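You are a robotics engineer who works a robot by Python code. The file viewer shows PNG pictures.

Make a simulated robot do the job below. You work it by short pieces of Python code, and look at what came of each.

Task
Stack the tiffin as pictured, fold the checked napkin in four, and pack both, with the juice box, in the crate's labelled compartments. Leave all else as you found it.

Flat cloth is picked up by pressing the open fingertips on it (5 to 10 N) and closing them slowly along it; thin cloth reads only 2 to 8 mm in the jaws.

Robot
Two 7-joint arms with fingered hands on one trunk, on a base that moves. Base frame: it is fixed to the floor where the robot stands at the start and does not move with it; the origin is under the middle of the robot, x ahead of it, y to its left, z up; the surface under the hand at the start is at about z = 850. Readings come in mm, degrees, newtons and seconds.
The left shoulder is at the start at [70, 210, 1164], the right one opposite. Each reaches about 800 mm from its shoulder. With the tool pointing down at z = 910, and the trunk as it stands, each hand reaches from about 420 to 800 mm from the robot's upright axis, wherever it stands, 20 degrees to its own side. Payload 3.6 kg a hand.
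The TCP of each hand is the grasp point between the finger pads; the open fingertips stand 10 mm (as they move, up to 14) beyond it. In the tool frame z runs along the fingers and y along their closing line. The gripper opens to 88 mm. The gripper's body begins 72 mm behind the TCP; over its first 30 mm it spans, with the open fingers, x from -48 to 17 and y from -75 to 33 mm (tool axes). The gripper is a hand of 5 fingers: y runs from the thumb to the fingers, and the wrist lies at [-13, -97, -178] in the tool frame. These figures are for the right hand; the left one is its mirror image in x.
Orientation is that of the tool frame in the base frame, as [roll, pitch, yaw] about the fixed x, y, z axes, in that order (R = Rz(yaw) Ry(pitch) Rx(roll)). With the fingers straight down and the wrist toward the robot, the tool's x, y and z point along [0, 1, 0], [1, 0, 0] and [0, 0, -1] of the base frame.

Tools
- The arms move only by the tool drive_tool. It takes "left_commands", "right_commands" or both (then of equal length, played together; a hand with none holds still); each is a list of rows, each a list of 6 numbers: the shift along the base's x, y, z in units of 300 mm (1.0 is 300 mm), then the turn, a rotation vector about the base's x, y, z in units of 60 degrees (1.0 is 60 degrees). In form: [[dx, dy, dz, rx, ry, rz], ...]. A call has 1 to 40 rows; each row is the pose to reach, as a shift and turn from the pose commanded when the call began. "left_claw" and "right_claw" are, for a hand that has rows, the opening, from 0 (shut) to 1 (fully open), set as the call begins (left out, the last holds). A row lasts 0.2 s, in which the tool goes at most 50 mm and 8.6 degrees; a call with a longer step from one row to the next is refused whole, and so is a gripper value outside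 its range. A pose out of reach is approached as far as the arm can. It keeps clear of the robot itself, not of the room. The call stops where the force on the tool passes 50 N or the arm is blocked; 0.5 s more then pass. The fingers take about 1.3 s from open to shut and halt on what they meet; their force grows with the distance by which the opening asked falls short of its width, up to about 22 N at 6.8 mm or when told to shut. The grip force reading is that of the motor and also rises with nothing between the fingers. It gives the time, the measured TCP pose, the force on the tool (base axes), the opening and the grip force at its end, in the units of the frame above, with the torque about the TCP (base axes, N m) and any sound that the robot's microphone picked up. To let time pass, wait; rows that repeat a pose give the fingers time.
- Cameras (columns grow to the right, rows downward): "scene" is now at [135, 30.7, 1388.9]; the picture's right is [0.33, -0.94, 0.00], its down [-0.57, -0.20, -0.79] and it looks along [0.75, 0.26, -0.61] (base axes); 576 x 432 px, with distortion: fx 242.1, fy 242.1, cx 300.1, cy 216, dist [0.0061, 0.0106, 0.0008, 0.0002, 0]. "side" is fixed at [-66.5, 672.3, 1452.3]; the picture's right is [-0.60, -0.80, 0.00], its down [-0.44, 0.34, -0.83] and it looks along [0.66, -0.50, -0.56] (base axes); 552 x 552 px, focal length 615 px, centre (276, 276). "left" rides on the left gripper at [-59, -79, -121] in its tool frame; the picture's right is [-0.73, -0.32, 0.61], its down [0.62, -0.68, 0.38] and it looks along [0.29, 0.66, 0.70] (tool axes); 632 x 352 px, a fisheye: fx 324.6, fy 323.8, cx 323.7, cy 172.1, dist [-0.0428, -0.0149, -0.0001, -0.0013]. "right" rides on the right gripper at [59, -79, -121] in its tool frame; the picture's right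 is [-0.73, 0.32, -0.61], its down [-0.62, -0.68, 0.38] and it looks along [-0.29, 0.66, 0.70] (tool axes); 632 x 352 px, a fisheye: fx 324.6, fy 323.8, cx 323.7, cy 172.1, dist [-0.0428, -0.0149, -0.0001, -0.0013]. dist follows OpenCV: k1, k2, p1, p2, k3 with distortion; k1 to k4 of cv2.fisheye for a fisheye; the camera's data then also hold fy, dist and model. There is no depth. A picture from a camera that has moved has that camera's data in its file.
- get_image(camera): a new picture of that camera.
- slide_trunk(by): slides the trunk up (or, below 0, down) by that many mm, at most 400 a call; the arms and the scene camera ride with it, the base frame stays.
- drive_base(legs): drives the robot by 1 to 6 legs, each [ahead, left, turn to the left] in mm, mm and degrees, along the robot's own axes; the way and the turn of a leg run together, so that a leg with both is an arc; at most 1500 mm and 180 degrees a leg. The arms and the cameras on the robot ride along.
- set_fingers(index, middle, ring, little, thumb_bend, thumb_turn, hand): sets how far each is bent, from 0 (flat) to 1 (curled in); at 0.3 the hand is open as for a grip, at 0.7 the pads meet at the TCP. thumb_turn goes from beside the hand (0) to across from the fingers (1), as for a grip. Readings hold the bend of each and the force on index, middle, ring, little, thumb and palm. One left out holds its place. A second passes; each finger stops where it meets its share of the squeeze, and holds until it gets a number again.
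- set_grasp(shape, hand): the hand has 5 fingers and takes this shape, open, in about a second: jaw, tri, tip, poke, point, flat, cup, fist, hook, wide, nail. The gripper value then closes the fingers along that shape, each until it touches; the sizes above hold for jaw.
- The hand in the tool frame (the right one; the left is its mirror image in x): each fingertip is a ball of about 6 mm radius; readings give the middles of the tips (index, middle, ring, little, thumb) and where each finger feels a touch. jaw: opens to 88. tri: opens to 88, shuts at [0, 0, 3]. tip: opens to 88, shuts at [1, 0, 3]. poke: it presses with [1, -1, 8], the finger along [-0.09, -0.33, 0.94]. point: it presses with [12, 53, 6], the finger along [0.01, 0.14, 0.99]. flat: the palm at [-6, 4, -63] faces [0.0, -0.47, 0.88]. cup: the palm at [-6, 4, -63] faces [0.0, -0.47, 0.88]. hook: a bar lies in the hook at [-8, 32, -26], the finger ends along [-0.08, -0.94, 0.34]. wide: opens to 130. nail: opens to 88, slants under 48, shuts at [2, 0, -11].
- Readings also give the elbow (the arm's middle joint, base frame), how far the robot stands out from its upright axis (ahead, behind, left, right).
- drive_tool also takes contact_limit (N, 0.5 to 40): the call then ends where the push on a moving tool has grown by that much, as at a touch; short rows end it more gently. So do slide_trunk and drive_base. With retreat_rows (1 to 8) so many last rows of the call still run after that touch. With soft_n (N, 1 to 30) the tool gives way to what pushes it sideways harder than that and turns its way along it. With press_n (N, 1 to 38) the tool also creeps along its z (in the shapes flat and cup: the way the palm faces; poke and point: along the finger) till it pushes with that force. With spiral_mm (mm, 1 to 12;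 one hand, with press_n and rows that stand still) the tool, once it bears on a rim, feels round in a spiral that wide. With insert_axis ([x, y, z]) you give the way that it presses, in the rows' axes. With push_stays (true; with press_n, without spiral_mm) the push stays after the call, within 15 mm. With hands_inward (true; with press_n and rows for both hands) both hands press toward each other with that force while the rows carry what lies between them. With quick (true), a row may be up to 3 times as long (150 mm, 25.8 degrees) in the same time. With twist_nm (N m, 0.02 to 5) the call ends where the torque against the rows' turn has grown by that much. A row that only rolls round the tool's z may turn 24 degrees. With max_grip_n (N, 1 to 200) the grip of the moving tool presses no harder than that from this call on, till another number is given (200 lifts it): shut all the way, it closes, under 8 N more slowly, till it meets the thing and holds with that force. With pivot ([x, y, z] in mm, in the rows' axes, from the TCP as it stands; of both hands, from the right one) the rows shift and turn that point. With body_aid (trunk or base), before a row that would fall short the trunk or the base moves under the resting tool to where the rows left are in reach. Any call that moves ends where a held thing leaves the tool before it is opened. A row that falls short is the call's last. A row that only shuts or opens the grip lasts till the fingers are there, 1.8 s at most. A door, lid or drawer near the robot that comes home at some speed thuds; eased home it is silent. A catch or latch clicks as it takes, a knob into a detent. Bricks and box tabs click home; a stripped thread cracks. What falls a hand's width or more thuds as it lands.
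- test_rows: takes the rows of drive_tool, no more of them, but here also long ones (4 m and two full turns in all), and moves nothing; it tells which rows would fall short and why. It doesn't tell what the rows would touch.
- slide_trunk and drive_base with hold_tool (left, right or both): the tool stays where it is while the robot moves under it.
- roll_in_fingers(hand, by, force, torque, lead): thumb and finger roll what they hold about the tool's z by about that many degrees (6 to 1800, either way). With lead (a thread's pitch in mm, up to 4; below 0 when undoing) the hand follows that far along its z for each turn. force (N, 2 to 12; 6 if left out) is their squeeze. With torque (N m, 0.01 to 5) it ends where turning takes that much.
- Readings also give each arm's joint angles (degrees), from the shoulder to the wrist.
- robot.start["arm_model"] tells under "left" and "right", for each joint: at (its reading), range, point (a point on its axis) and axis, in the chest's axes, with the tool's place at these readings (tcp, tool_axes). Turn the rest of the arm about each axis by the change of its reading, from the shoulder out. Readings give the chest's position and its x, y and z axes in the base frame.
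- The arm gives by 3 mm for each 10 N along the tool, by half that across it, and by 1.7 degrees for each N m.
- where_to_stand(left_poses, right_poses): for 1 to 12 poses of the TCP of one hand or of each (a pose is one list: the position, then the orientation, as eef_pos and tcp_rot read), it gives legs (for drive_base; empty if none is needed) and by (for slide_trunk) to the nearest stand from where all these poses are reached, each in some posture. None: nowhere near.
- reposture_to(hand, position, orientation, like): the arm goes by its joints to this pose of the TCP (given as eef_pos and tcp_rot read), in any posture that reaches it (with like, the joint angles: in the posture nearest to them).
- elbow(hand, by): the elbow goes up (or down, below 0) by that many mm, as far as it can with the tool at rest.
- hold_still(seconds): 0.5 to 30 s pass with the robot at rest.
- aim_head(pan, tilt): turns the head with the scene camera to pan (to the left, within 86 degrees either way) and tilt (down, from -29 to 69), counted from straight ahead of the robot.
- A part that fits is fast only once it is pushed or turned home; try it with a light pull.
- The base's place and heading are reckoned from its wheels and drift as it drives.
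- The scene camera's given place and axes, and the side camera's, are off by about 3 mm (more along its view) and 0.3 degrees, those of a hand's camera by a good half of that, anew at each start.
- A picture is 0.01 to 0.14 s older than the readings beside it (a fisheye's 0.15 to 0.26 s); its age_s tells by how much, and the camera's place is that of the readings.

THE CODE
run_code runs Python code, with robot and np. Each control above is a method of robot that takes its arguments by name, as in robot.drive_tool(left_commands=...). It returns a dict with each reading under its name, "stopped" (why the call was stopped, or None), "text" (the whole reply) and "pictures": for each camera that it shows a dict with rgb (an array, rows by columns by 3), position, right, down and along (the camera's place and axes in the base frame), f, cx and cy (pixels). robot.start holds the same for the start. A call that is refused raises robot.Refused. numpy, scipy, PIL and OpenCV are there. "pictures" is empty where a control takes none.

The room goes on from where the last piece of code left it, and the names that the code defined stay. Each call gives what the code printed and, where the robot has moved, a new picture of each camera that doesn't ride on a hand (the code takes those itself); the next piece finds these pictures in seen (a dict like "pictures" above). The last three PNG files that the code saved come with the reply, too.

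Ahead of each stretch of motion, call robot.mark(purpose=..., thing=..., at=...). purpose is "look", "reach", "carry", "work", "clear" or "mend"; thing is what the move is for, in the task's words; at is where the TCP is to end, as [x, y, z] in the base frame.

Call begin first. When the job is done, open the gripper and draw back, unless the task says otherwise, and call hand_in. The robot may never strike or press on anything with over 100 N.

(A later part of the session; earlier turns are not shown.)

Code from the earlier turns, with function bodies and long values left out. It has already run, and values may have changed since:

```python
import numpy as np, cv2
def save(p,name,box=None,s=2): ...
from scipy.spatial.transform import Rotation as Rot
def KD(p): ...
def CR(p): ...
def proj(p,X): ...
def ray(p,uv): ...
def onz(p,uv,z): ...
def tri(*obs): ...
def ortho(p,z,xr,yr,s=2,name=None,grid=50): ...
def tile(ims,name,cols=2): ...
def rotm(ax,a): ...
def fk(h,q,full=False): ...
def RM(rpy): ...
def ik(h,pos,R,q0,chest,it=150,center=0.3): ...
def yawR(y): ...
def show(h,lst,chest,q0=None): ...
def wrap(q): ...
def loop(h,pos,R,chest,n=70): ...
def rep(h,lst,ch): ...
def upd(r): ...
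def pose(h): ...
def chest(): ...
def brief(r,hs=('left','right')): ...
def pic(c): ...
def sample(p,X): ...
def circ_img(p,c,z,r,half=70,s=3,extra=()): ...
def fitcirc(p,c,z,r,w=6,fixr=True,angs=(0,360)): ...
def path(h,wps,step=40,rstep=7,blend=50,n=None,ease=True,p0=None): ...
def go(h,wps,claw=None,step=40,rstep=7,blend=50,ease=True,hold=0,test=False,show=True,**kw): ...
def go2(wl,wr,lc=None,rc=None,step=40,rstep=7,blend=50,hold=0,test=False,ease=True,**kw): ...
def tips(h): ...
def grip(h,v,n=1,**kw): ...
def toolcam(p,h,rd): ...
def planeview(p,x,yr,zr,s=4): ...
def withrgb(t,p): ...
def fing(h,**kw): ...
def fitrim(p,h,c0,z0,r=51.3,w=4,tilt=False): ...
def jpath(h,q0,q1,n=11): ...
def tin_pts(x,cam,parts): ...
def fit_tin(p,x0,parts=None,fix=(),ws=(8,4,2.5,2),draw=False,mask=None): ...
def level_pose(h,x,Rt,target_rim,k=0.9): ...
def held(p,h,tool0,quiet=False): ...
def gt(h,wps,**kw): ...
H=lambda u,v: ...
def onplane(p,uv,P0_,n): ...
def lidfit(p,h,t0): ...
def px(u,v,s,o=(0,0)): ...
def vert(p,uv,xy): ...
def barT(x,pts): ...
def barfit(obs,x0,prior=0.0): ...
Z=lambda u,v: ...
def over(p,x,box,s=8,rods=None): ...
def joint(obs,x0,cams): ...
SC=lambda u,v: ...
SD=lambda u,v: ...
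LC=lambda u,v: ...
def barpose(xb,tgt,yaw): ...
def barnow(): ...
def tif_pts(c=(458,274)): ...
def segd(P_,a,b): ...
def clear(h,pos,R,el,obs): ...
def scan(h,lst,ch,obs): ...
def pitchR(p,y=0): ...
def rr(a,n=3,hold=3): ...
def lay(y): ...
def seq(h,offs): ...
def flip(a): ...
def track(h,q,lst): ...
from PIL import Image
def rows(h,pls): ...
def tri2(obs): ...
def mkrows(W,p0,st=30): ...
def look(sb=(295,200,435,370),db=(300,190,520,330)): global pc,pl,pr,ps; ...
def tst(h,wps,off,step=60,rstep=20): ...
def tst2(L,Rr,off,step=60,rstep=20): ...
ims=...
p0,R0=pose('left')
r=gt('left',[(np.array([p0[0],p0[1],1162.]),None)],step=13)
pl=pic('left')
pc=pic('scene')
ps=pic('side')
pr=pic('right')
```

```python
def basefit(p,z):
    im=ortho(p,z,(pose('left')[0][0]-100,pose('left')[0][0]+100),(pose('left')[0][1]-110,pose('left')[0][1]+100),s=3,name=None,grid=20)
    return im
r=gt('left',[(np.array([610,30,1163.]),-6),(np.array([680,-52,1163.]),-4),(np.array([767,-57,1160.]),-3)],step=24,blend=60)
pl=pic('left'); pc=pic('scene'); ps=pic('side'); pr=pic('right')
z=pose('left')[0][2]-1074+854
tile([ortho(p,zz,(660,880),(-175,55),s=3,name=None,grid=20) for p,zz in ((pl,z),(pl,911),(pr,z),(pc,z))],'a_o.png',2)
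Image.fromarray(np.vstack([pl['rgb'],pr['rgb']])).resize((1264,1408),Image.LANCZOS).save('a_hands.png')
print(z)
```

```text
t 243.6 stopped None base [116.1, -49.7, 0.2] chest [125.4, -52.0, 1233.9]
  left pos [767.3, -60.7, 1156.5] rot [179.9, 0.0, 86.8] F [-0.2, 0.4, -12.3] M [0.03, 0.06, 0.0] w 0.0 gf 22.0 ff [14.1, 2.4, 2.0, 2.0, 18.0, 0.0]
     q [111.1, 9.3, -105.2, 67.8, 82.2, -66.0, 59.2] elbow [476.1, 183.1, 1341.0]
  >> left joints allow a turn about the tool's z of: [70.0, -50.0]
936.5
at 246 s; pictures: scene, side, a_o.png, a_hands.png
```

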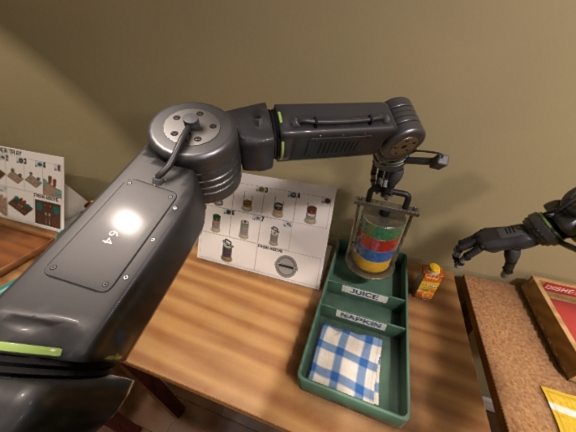

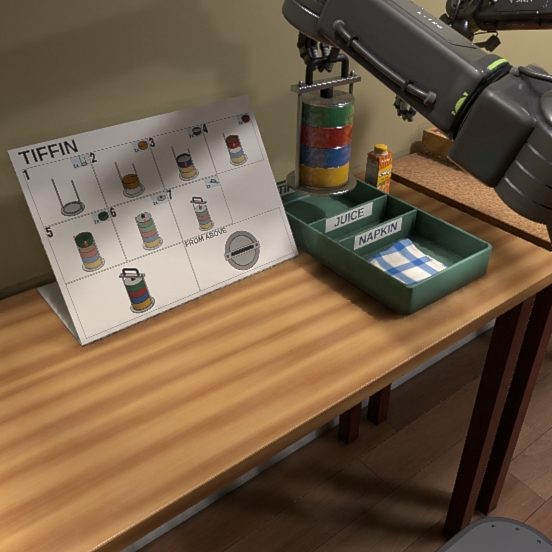

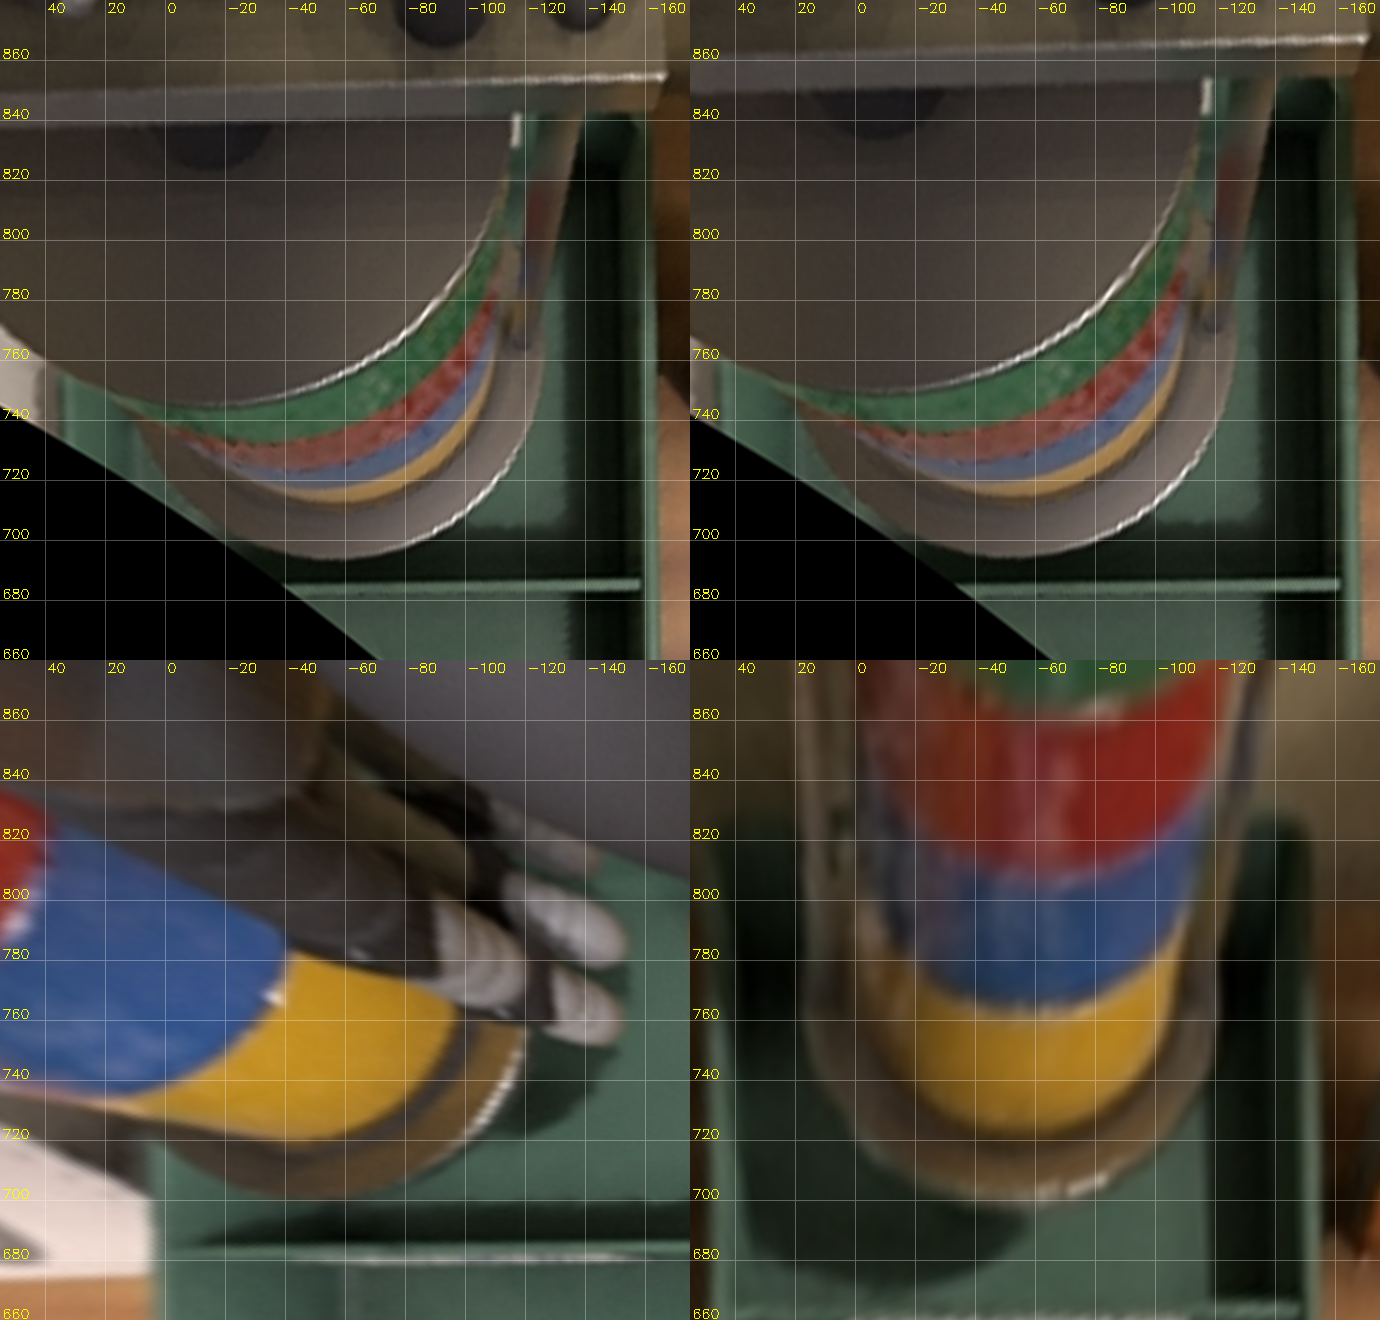

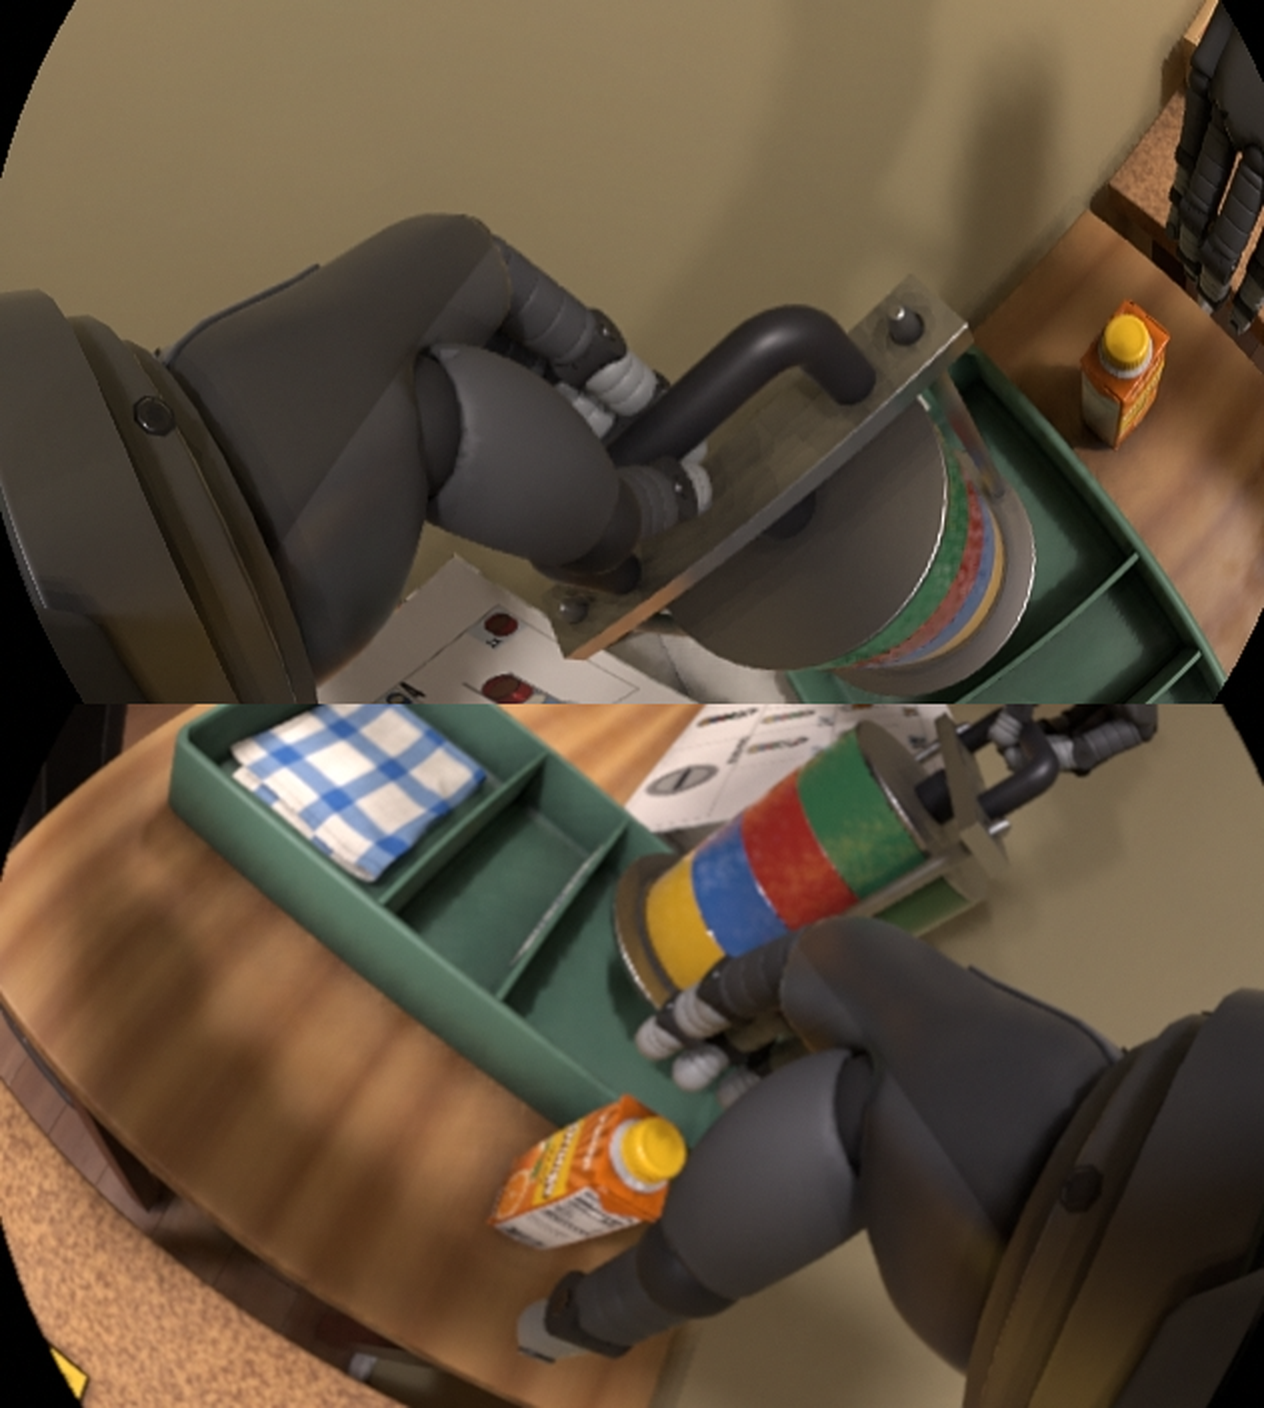

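```python
r=gt('left',[(np.array([771,-61,1140.]),None),(np.array([771,-61,1090.]),None)],step=14,blend=10)
print(r['stopped'])
if r['stopped'] is None:
    p0,_=pose('left')
    r=go('left',[(np.array([p0[0],p0[1],1069.]),None)],step=3,ease=False,contact_limit=10.5)
pl=pic('left'); pc=pic('scene'); ps=pic('side'); pr=pic('right')
Image.fromarray(np.vstack([pl['rgb'],pr['rgb']])).resize((1264,1408),Image.LANCZOS).save('a_hands.png')
save(pc,'a_scene.png',(320,170,460,340),7)
```

```text
t 249.2 stopped None base [116.1, -49.7, 0.2] chest [125.6, -52.0, 1233.9]
  left pos [771.7, -56.2, 1092.8] rot [179.8, 0.0, 86.8] F [-0.2, -0.3, -13.2] M [0.01, 0.0, -0.02] w 0.0 gf 22.1 ff [14.4, 1.0, 2.4, 2.4, 17.7, 0.0]
     q [105.2, 10.4, -107.5, 70.7, 75.5, -61.5, 64.2] elbow [481.3, 186.8, 1307.8]
  >> left joints allow a turn about the tool's z of: [80.0, -50.0]
None
t 251.6 stopped stopped in row 8 (left hand): the force on the tool changed by as much as was asked; the commanded pose now lies on the row's line, as far along as the tool got base [116.1, -49.7, 0.2] chest [124.1, -53.4, 1232.6]
  left pos [771.3, -58.7, 1079.0] rot [179.8, 0.0, 86.7] F [-0.3, 0.7, -9.1] M [-0.09, 0.01, -0.04] w 0.0 gf 22.4 ff [12.9, 3.7, 2.4, 1.9, 17.6, 0.0]
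     q [104.4, 10.1, -108.5, 70.6, 75.0, -60.3, 65.0] elbow [484.1, 188.4, 1299.5]
  >> left joints allow a turn about the tool's z of: [80.0, -50.0] | stopped in row 8 (left hand): the force on the tool changed by as much as was asked; the commanded pose now lies on the row's line, as far along as the tool got
at 252 s; pictures: scene, side, a_hands.png, a_scene.png
```

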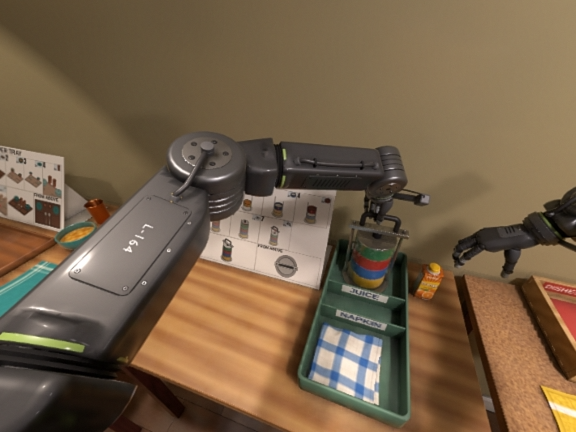

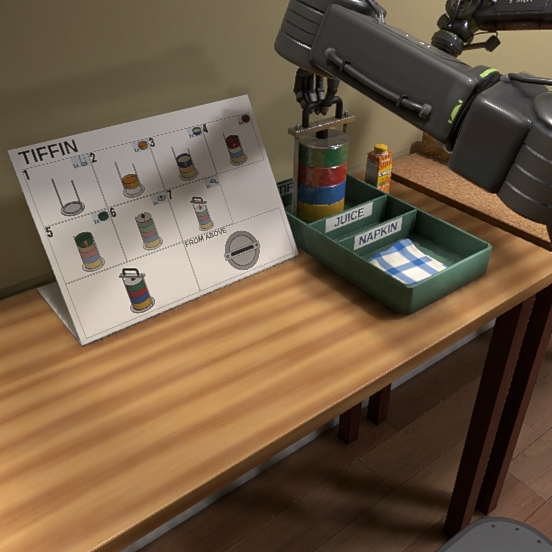

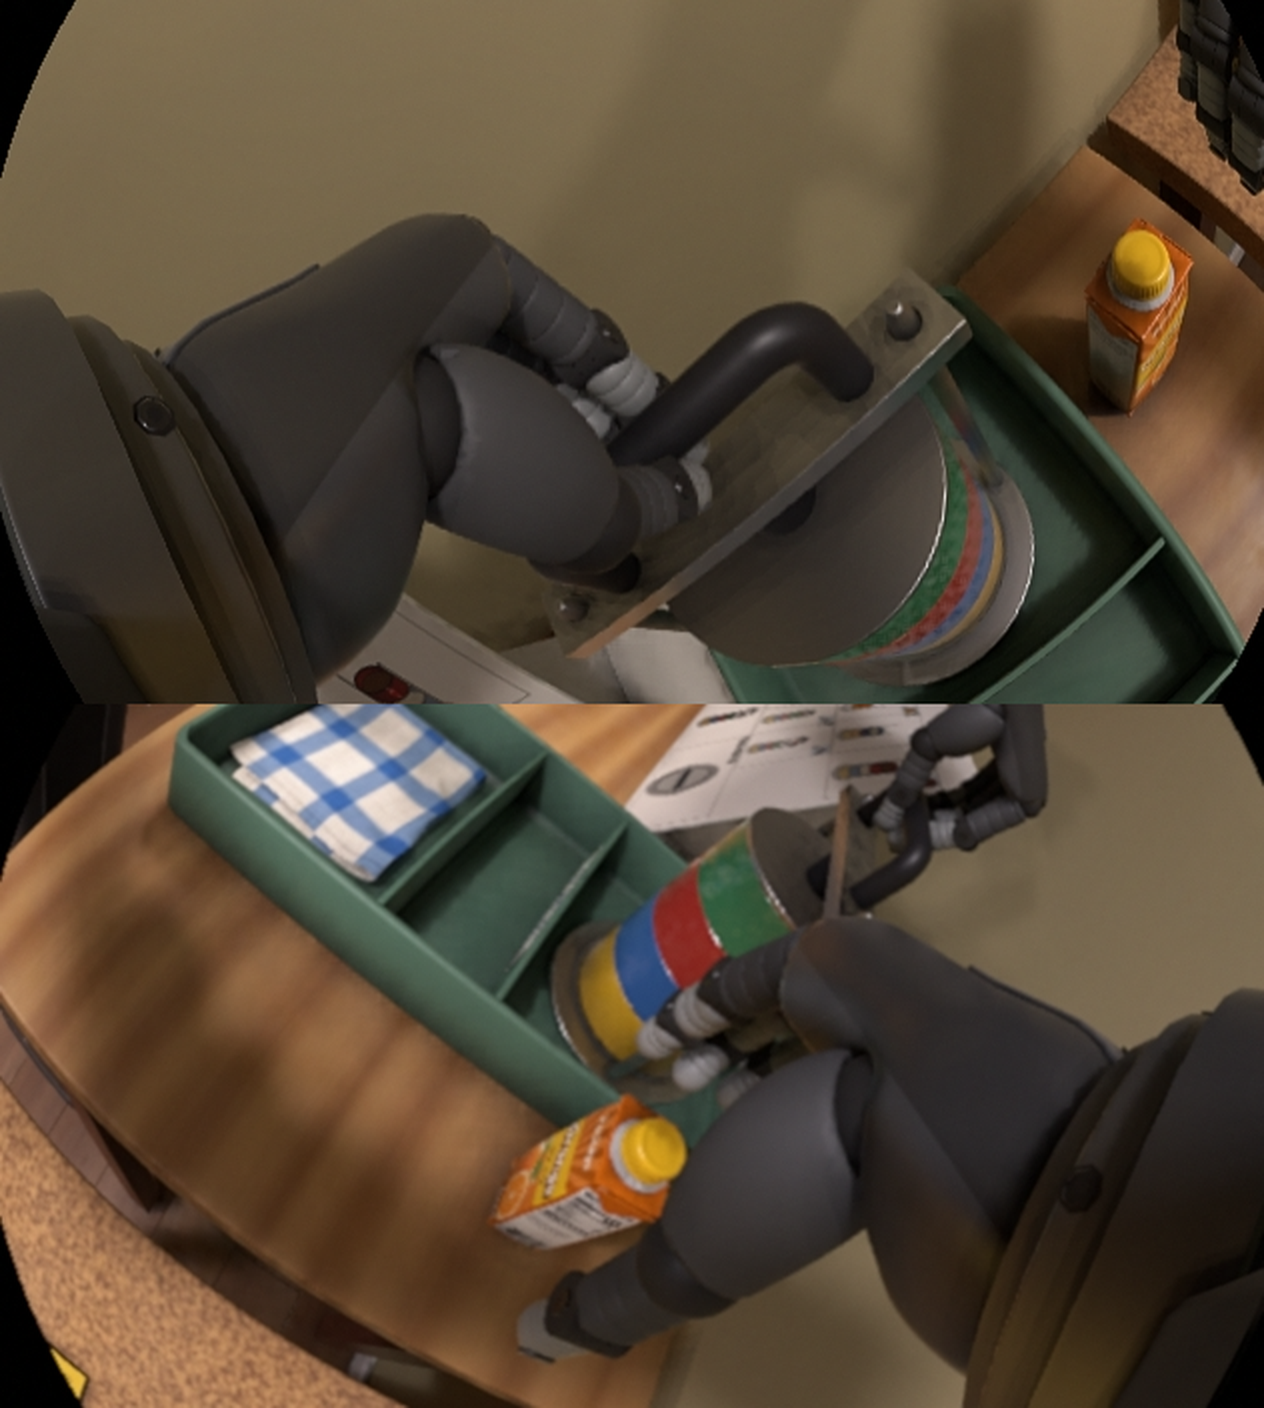

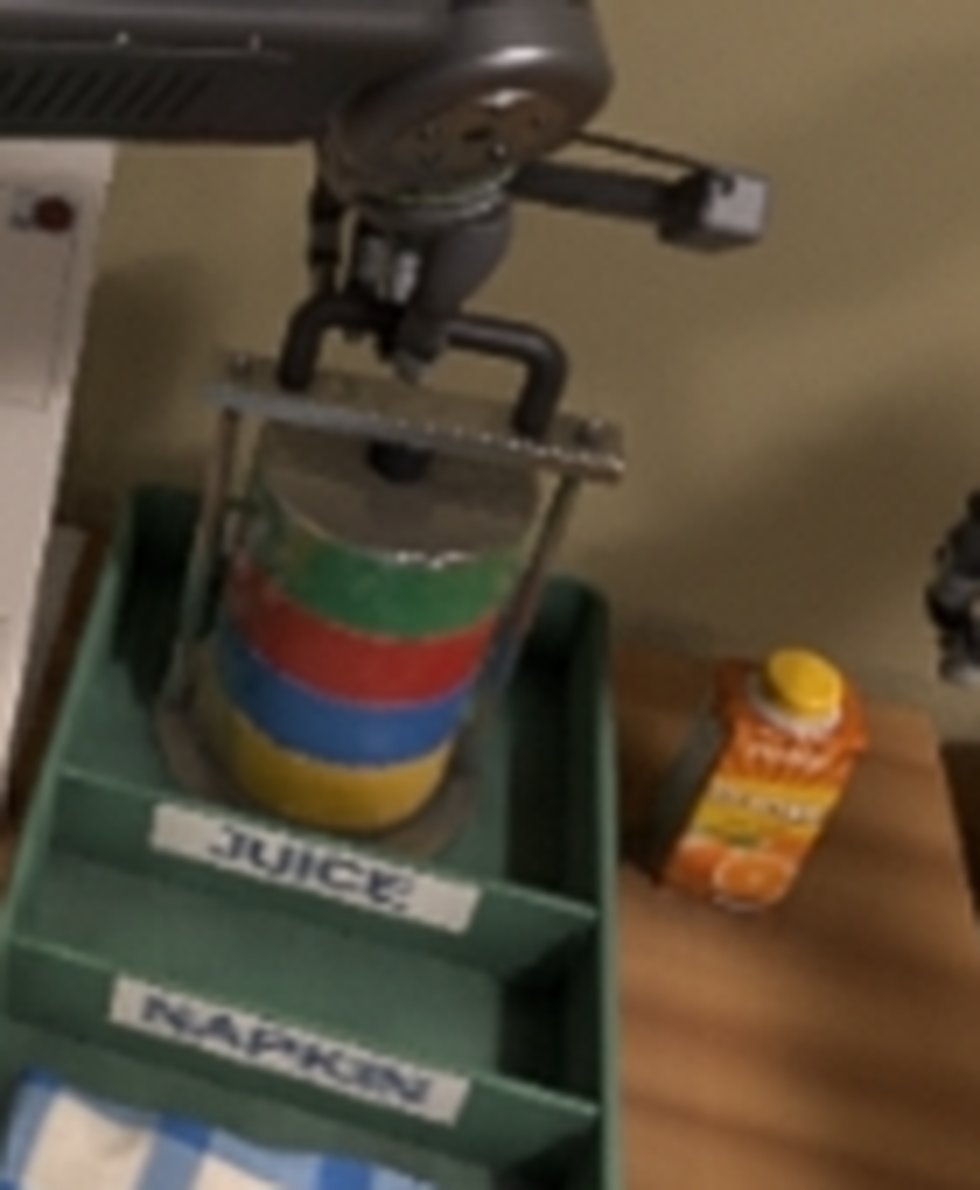

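```python
r=robot.drive_tool(left_commands=[[0,0,-1.7/300,0,0,0],[0,0,-3.3/300,0,0,0]]); upd(r); brief(r,('left',))
pl=pic('left'); pr=pic('right'); pc=pic('scene'); ps=pic('side')
save(pl,'a_l.png',(525,95,615,220),9)
save(pr,'a_r.png',(235,185,355,285),9)
tile([ortho(p,z,(720,810),(-260,-170),s=5,name=None,grid=10) for z in (850,952,971) for p in (pl,pr,pc)],'a_o.png',3)
```

```text
t 252.4 stopped None base [116.1, -49.7, 0.2] chest [122.8, -52.2, 1233.0]
  left pos [771.0, -56.5, 1079.4] rot [179.8, 0.0, 86.8] F [1.2, 2.1, -4.9] M [-0.05, 0.01, 0.01] w 0.0 gf 22.0 ff [14.7, 3.3, 1.3, 2.6, 17.1, 0.0]
     q [104.2, 10.2, -108.6, 70.7, 74.6, -60.1, 65.3] elbow [484.1, 188.4, 1299.5]
  >> left joints allow a turn about the tool's z of: [80.0, -50.0]
at 252 s; pictures: scene, side, a_l.png, a_r.png, a_o.png
```

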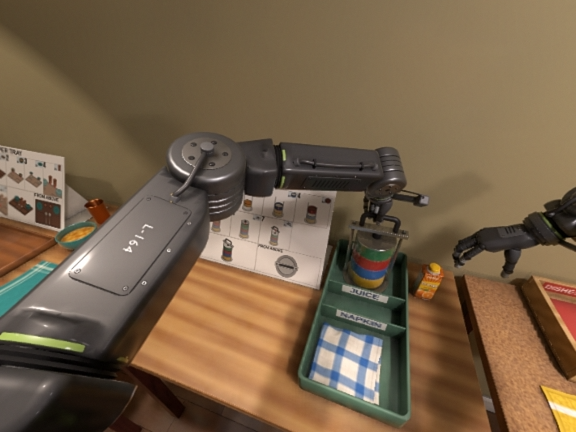

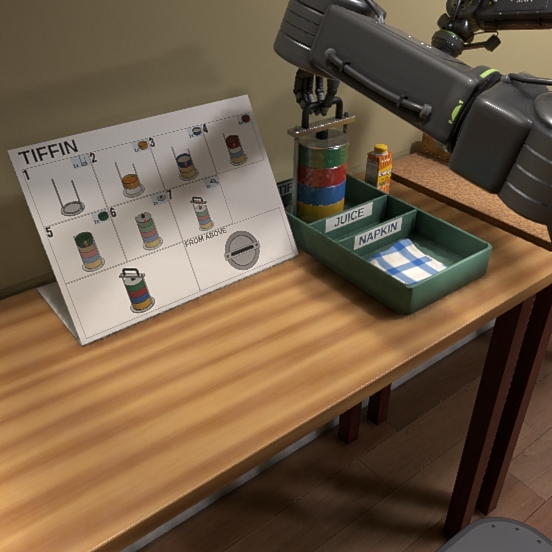

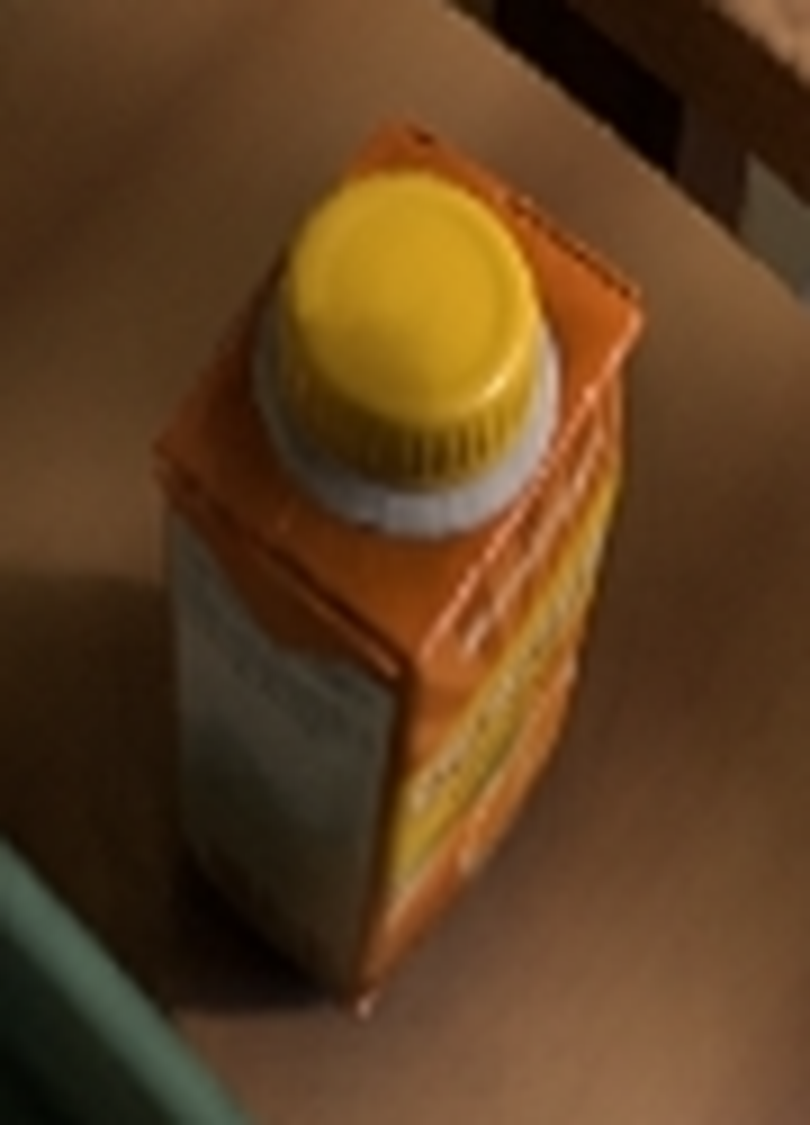

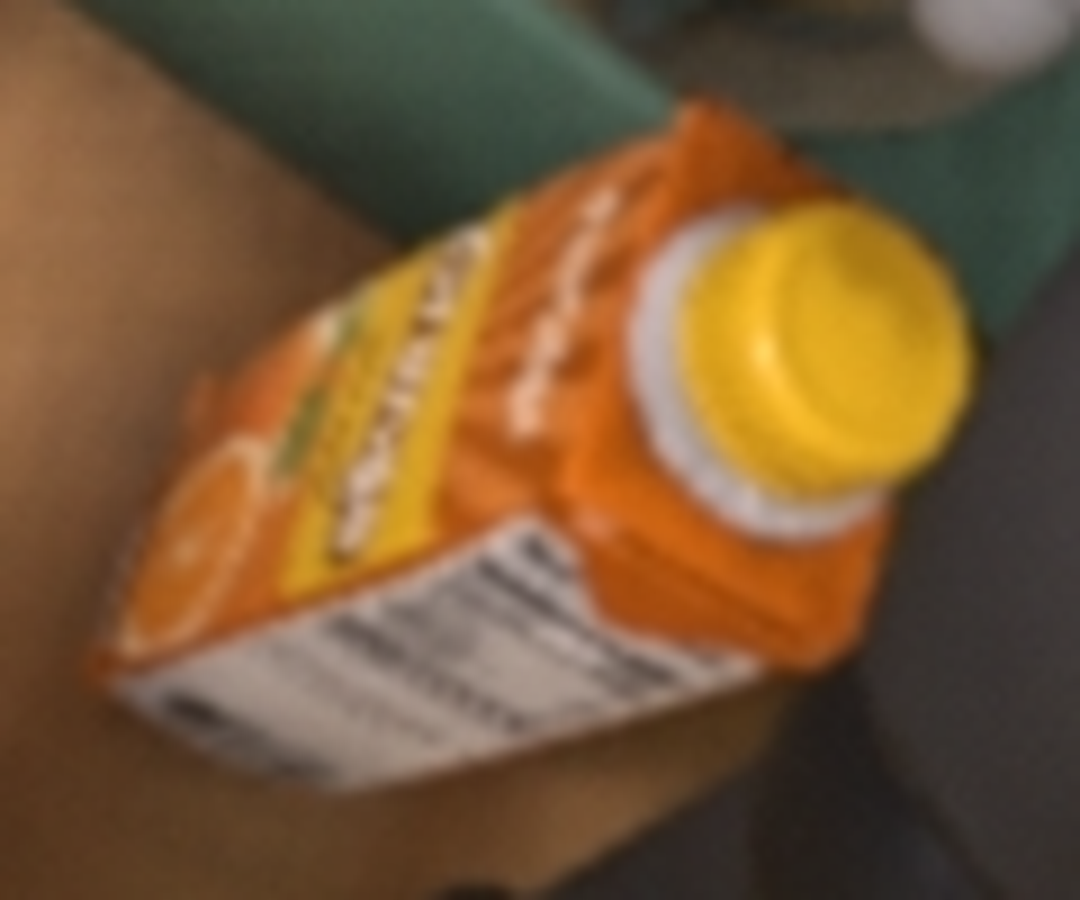

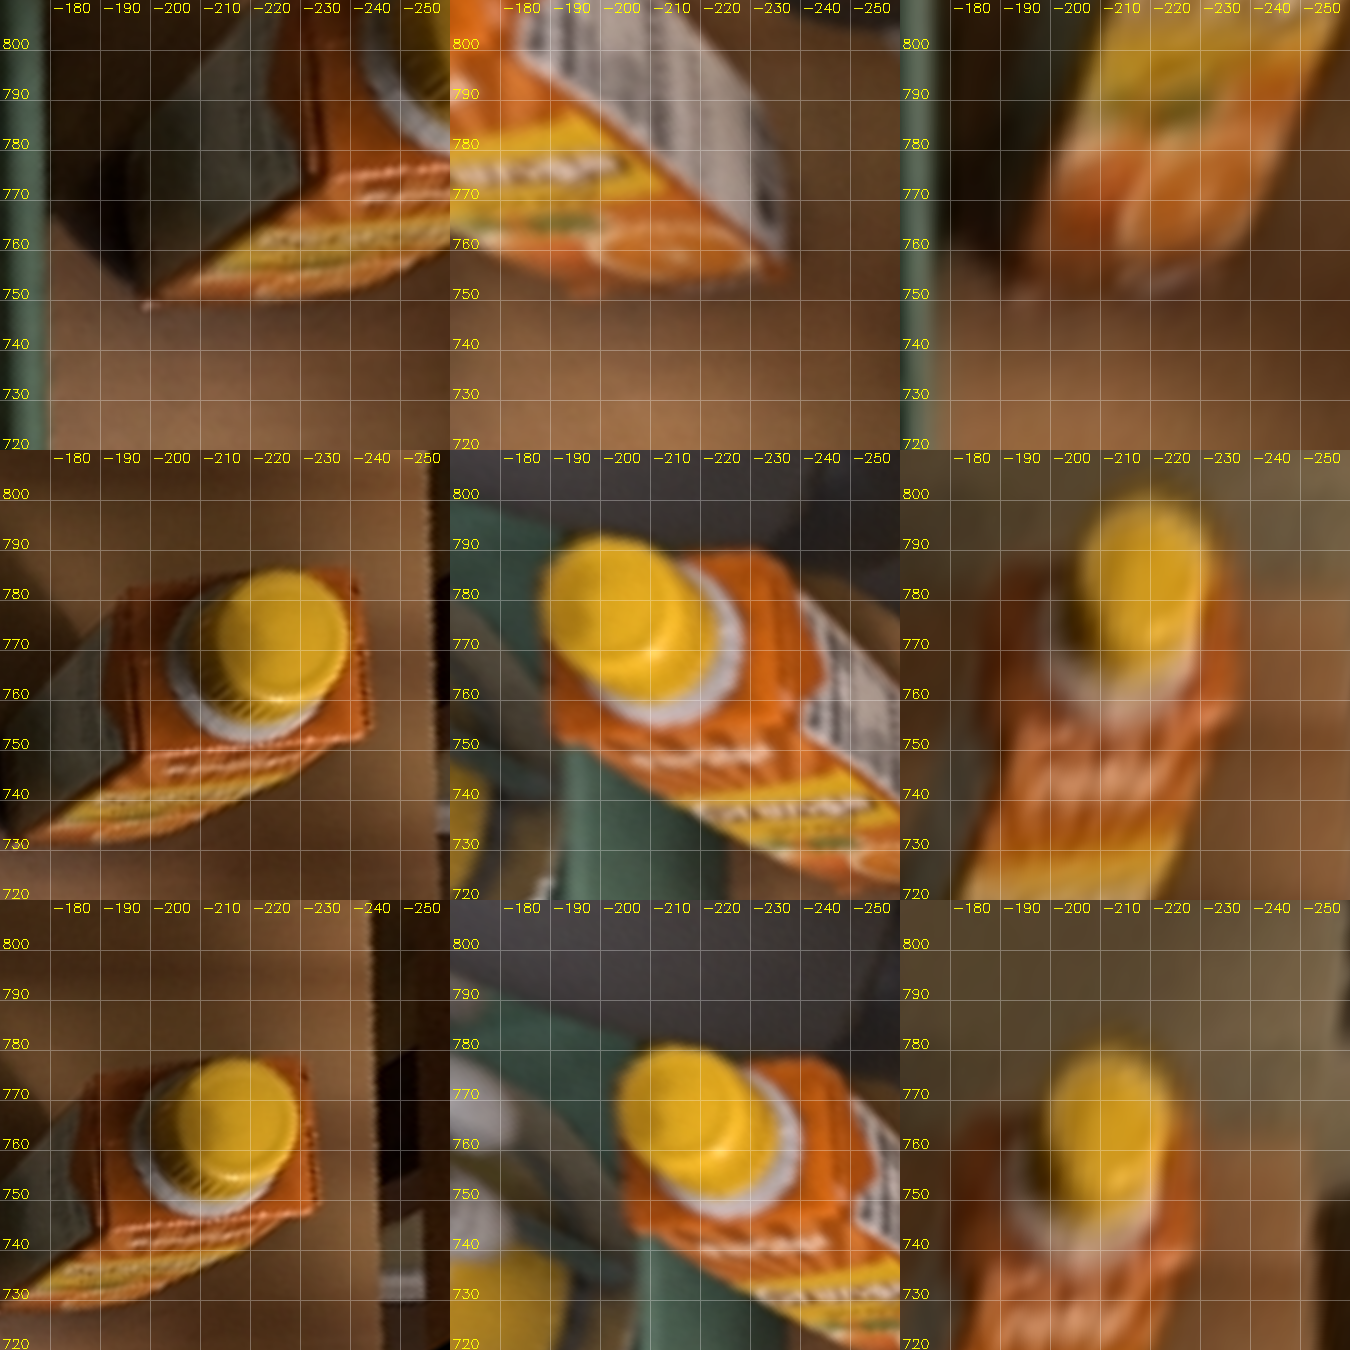

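```python
pL,_=pose('left')
wl=[(np.array([pL[0],pL[1],1135.]),None),(np.array([690,40,1160.]),-10),(np.array([560,230,1130.]),-15)]
wr=[(np.array([750,-245,1025.]),92),(np.array([769.5,-216,1000.]),94)]
print(tst2(wl,wr+[(np.array([769.5,-216,932.]),94),(np.array([769.5,-216,1012.]),94),(np.array([655,-205,1014.]),92),(np.array([644,-62,1014.]),90),(np.array([644,-62,935.]),90),(np.array([644,-62,1020.]),90)],np.zeros(3),step=30,rstep=8))
```

```text
(23, 'right hand would fall short: row 4, 5, 6, 7 (row 4: joint 6 at its end (1 is at the shoulder); short by 9.0 mm and 0.0 degrees; the last pose is in reach with the trunk moved by 50.0 mm; with body_aid the robot looks for a place from which the rows are in reach)\nleft ')
at 252 s; pictures: scene, side
```

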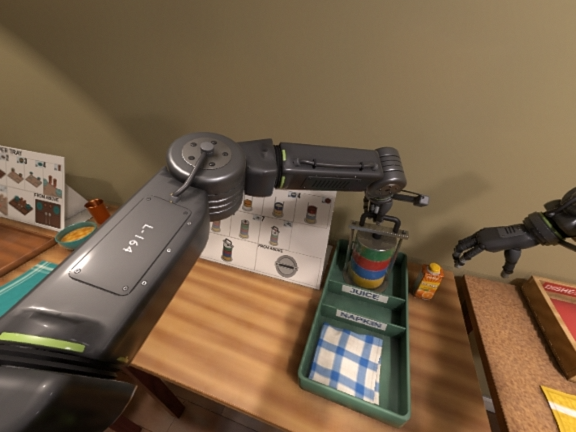

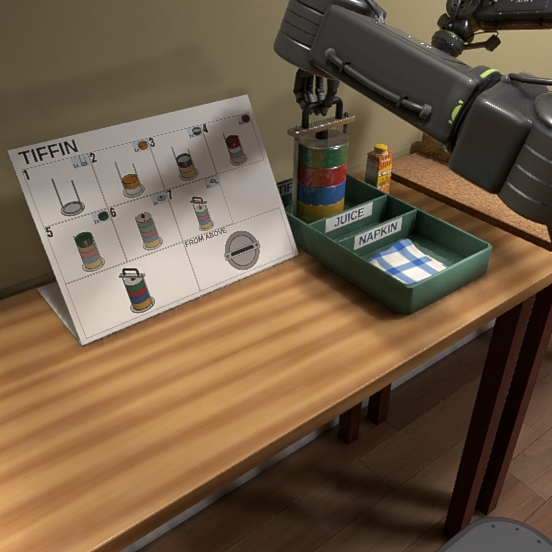

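```python
def RL(y,lean): return Rot.from_euler('z',y-90,degrees=True).as_matrix()@Rot.from_euler('y',-lean,degrees=True).as_matrix()@yawR(90)
for lean in (4,8,12):
    W=[(np.array([750,-245,1025.]),RL(92,lean*.6)),(np.array([769.5,-216,1000.]),RL(94,lean)),(np.array([769.5,-216,932.]),RL(94,lean)),(np.array([769.5,-216,1012.]),RL(94,lean)),(np.array([655,-205,1014.]),RL(92,lean)),(np.array([644,-62,1014.]),RL(90,lean)),(np.array([644,-62,935.]),RL(90,lean)),(np.array([644,-62,1020.]),RL(90,lean))]
    print(lean,tst2(wl,W,np.zeros(3),step=30,rstep=8))
```

```text
4 (23, 'every row is in reach\nleft ')
8 (23, 'every row is in reach\nleft ')
12 (23, 'every row is in reach\nleft ')
at 252 s; pictures: scene, side
```

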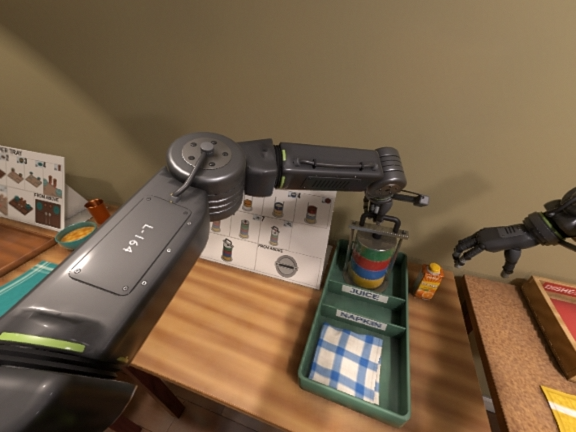

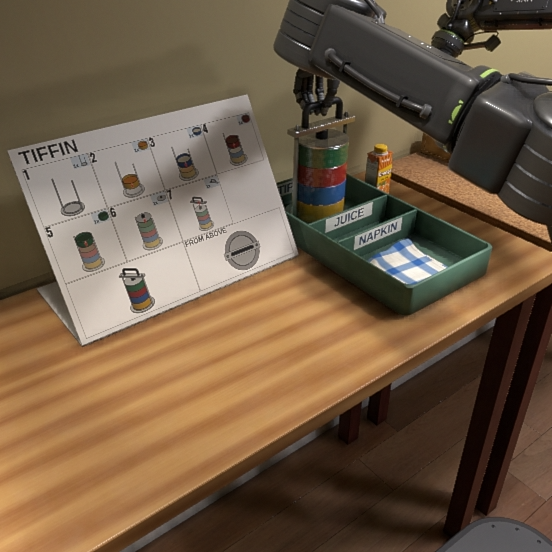

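```python
robot.mark(purpose='clear',thing='tiffin',at=[560,230,1130])
r=grip('left',0.55,3)
pL,_=pose('left'); print(pL)
wl=[(np.array([pL[0],pL[1],1138.]),None),(np.array([690,40,1160.]),-10),(np.array([560,230,1130.]),-15)]
wr=[(np.array([750,-245,1028.]),RL(92,4.5)),(np.array([769.5,-216,1000.]),RL(94,7))]
t=go2(wl,wr,step=32,blend=35,test=True)
if str(t).startswith('every'):
    r=go2(wl,wr,rc=0.8,step=32,blend=35)
look(sb=(300,170,480,400),db=(260,80,520,330))
tile([ortho(p,z,(720,810),(-260,-170),s=5,name=None,grid=10) for z in (850,953,971) for p in (pr,pc)],'a_o.png',2)
Image.fromarray(np.vstack([pl['rgb'],pr['rgb']])).resize((1264,1408),Image.LANCZOS).save('a_hands.png')
save(ps,'a_side.png',(260,80,520,330),4)
```

```text
t 256.0 stopped None base [116.1, -49.7, 0.2] chest [121.5, -53.0, 1233.7]
  left pos [772.5, -57.3, 1078.1] rot [179.8, -0.1, 86.7] F [0.0, 0.6, 0.5] M [0.0, 0.0, -0.02] w 48.1 gf 0.0 ff [0.1, 0.0, 0.0, 0.1, 0.0, 0.0]
     q [103.9, 10.0, -108.3, 70.0, 74.7, -60.2, 64.6] elbow [489.9, 190.7, 1295.6]
  >> left joints allow a turn about the tool's z of: [80.0, -50.0]
  tips [[-5.4, 29.9, 4.4], [8.6, 30.8, 3.8], [23.2, 29.9, -0.3], [35.5, 31.3, -11.3], [-0.3, -31.1, 1.6]] bend [0.47, 0.48, 0.48, 0.49, 0.49, 1.0]
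{}
[ 772.5  -57.3 1078.1]
every row is in reach
left fingertips at the last pose, as now bent (base frame): [[587.0, 218.0, 1123.0], [591.0, 231.0, 1123.0], [594.0, 245.0, 1126.0], [599.0, 256.0, 1137.0], [529.0, 238.0, 1124.0]]
right fingertips at the last pose, as now bent (base frame): [[761.0, -172.0, 997.0], [775.0, -171.0, 999.0], [788.0, -169.0, 1004.0], [800.0, -168.0, 1020.0], [772.0, -258.0, 998.0]]
t 260.5 stopped None base [116.1, -49.7, 0.2] chest [120.5, -51.0, 1233.7]
  left pos [560.7, 231.7, 1127.9] rot [-180.0, 0.4, 75.1] F [-0.2, -0.2, 0.5] M [0.01, 0.0, 0.01] w 48.1 gf 0.1 ff [0.1, 0.1, 0.0, 0.0, 0.0, 0.0]
     q [119.3, 82.4, -105.7, 129.4, 81.2, -66.4, 35.1] elbow [249.5, 459.8, 1264.5]
  right pos [767.7, -216.0, 1001.8] rot [-180.0, 7.2, -176.0] F [0.1, 0.1, 0.0] M [-0.01, 0.0, 0.01] w 70.2 gf 0.1 ff [0.1, 0.1, 0.0, 0.1, 0.1, 0.0]
     q [90.0, 25.6, -105.0, 42.7, -41.3, 68.6, 89.4] elbow [477.9, -369.2, 1225.6]
  >> left joints allow a turn about the tool's z of: [100.0, -70.0] | right joints allow a turn about the tool's z of: [50.0, -10.0]
at 261 s; pictures: scene, side, a_o.png, a_hands.png, a_side.png
```

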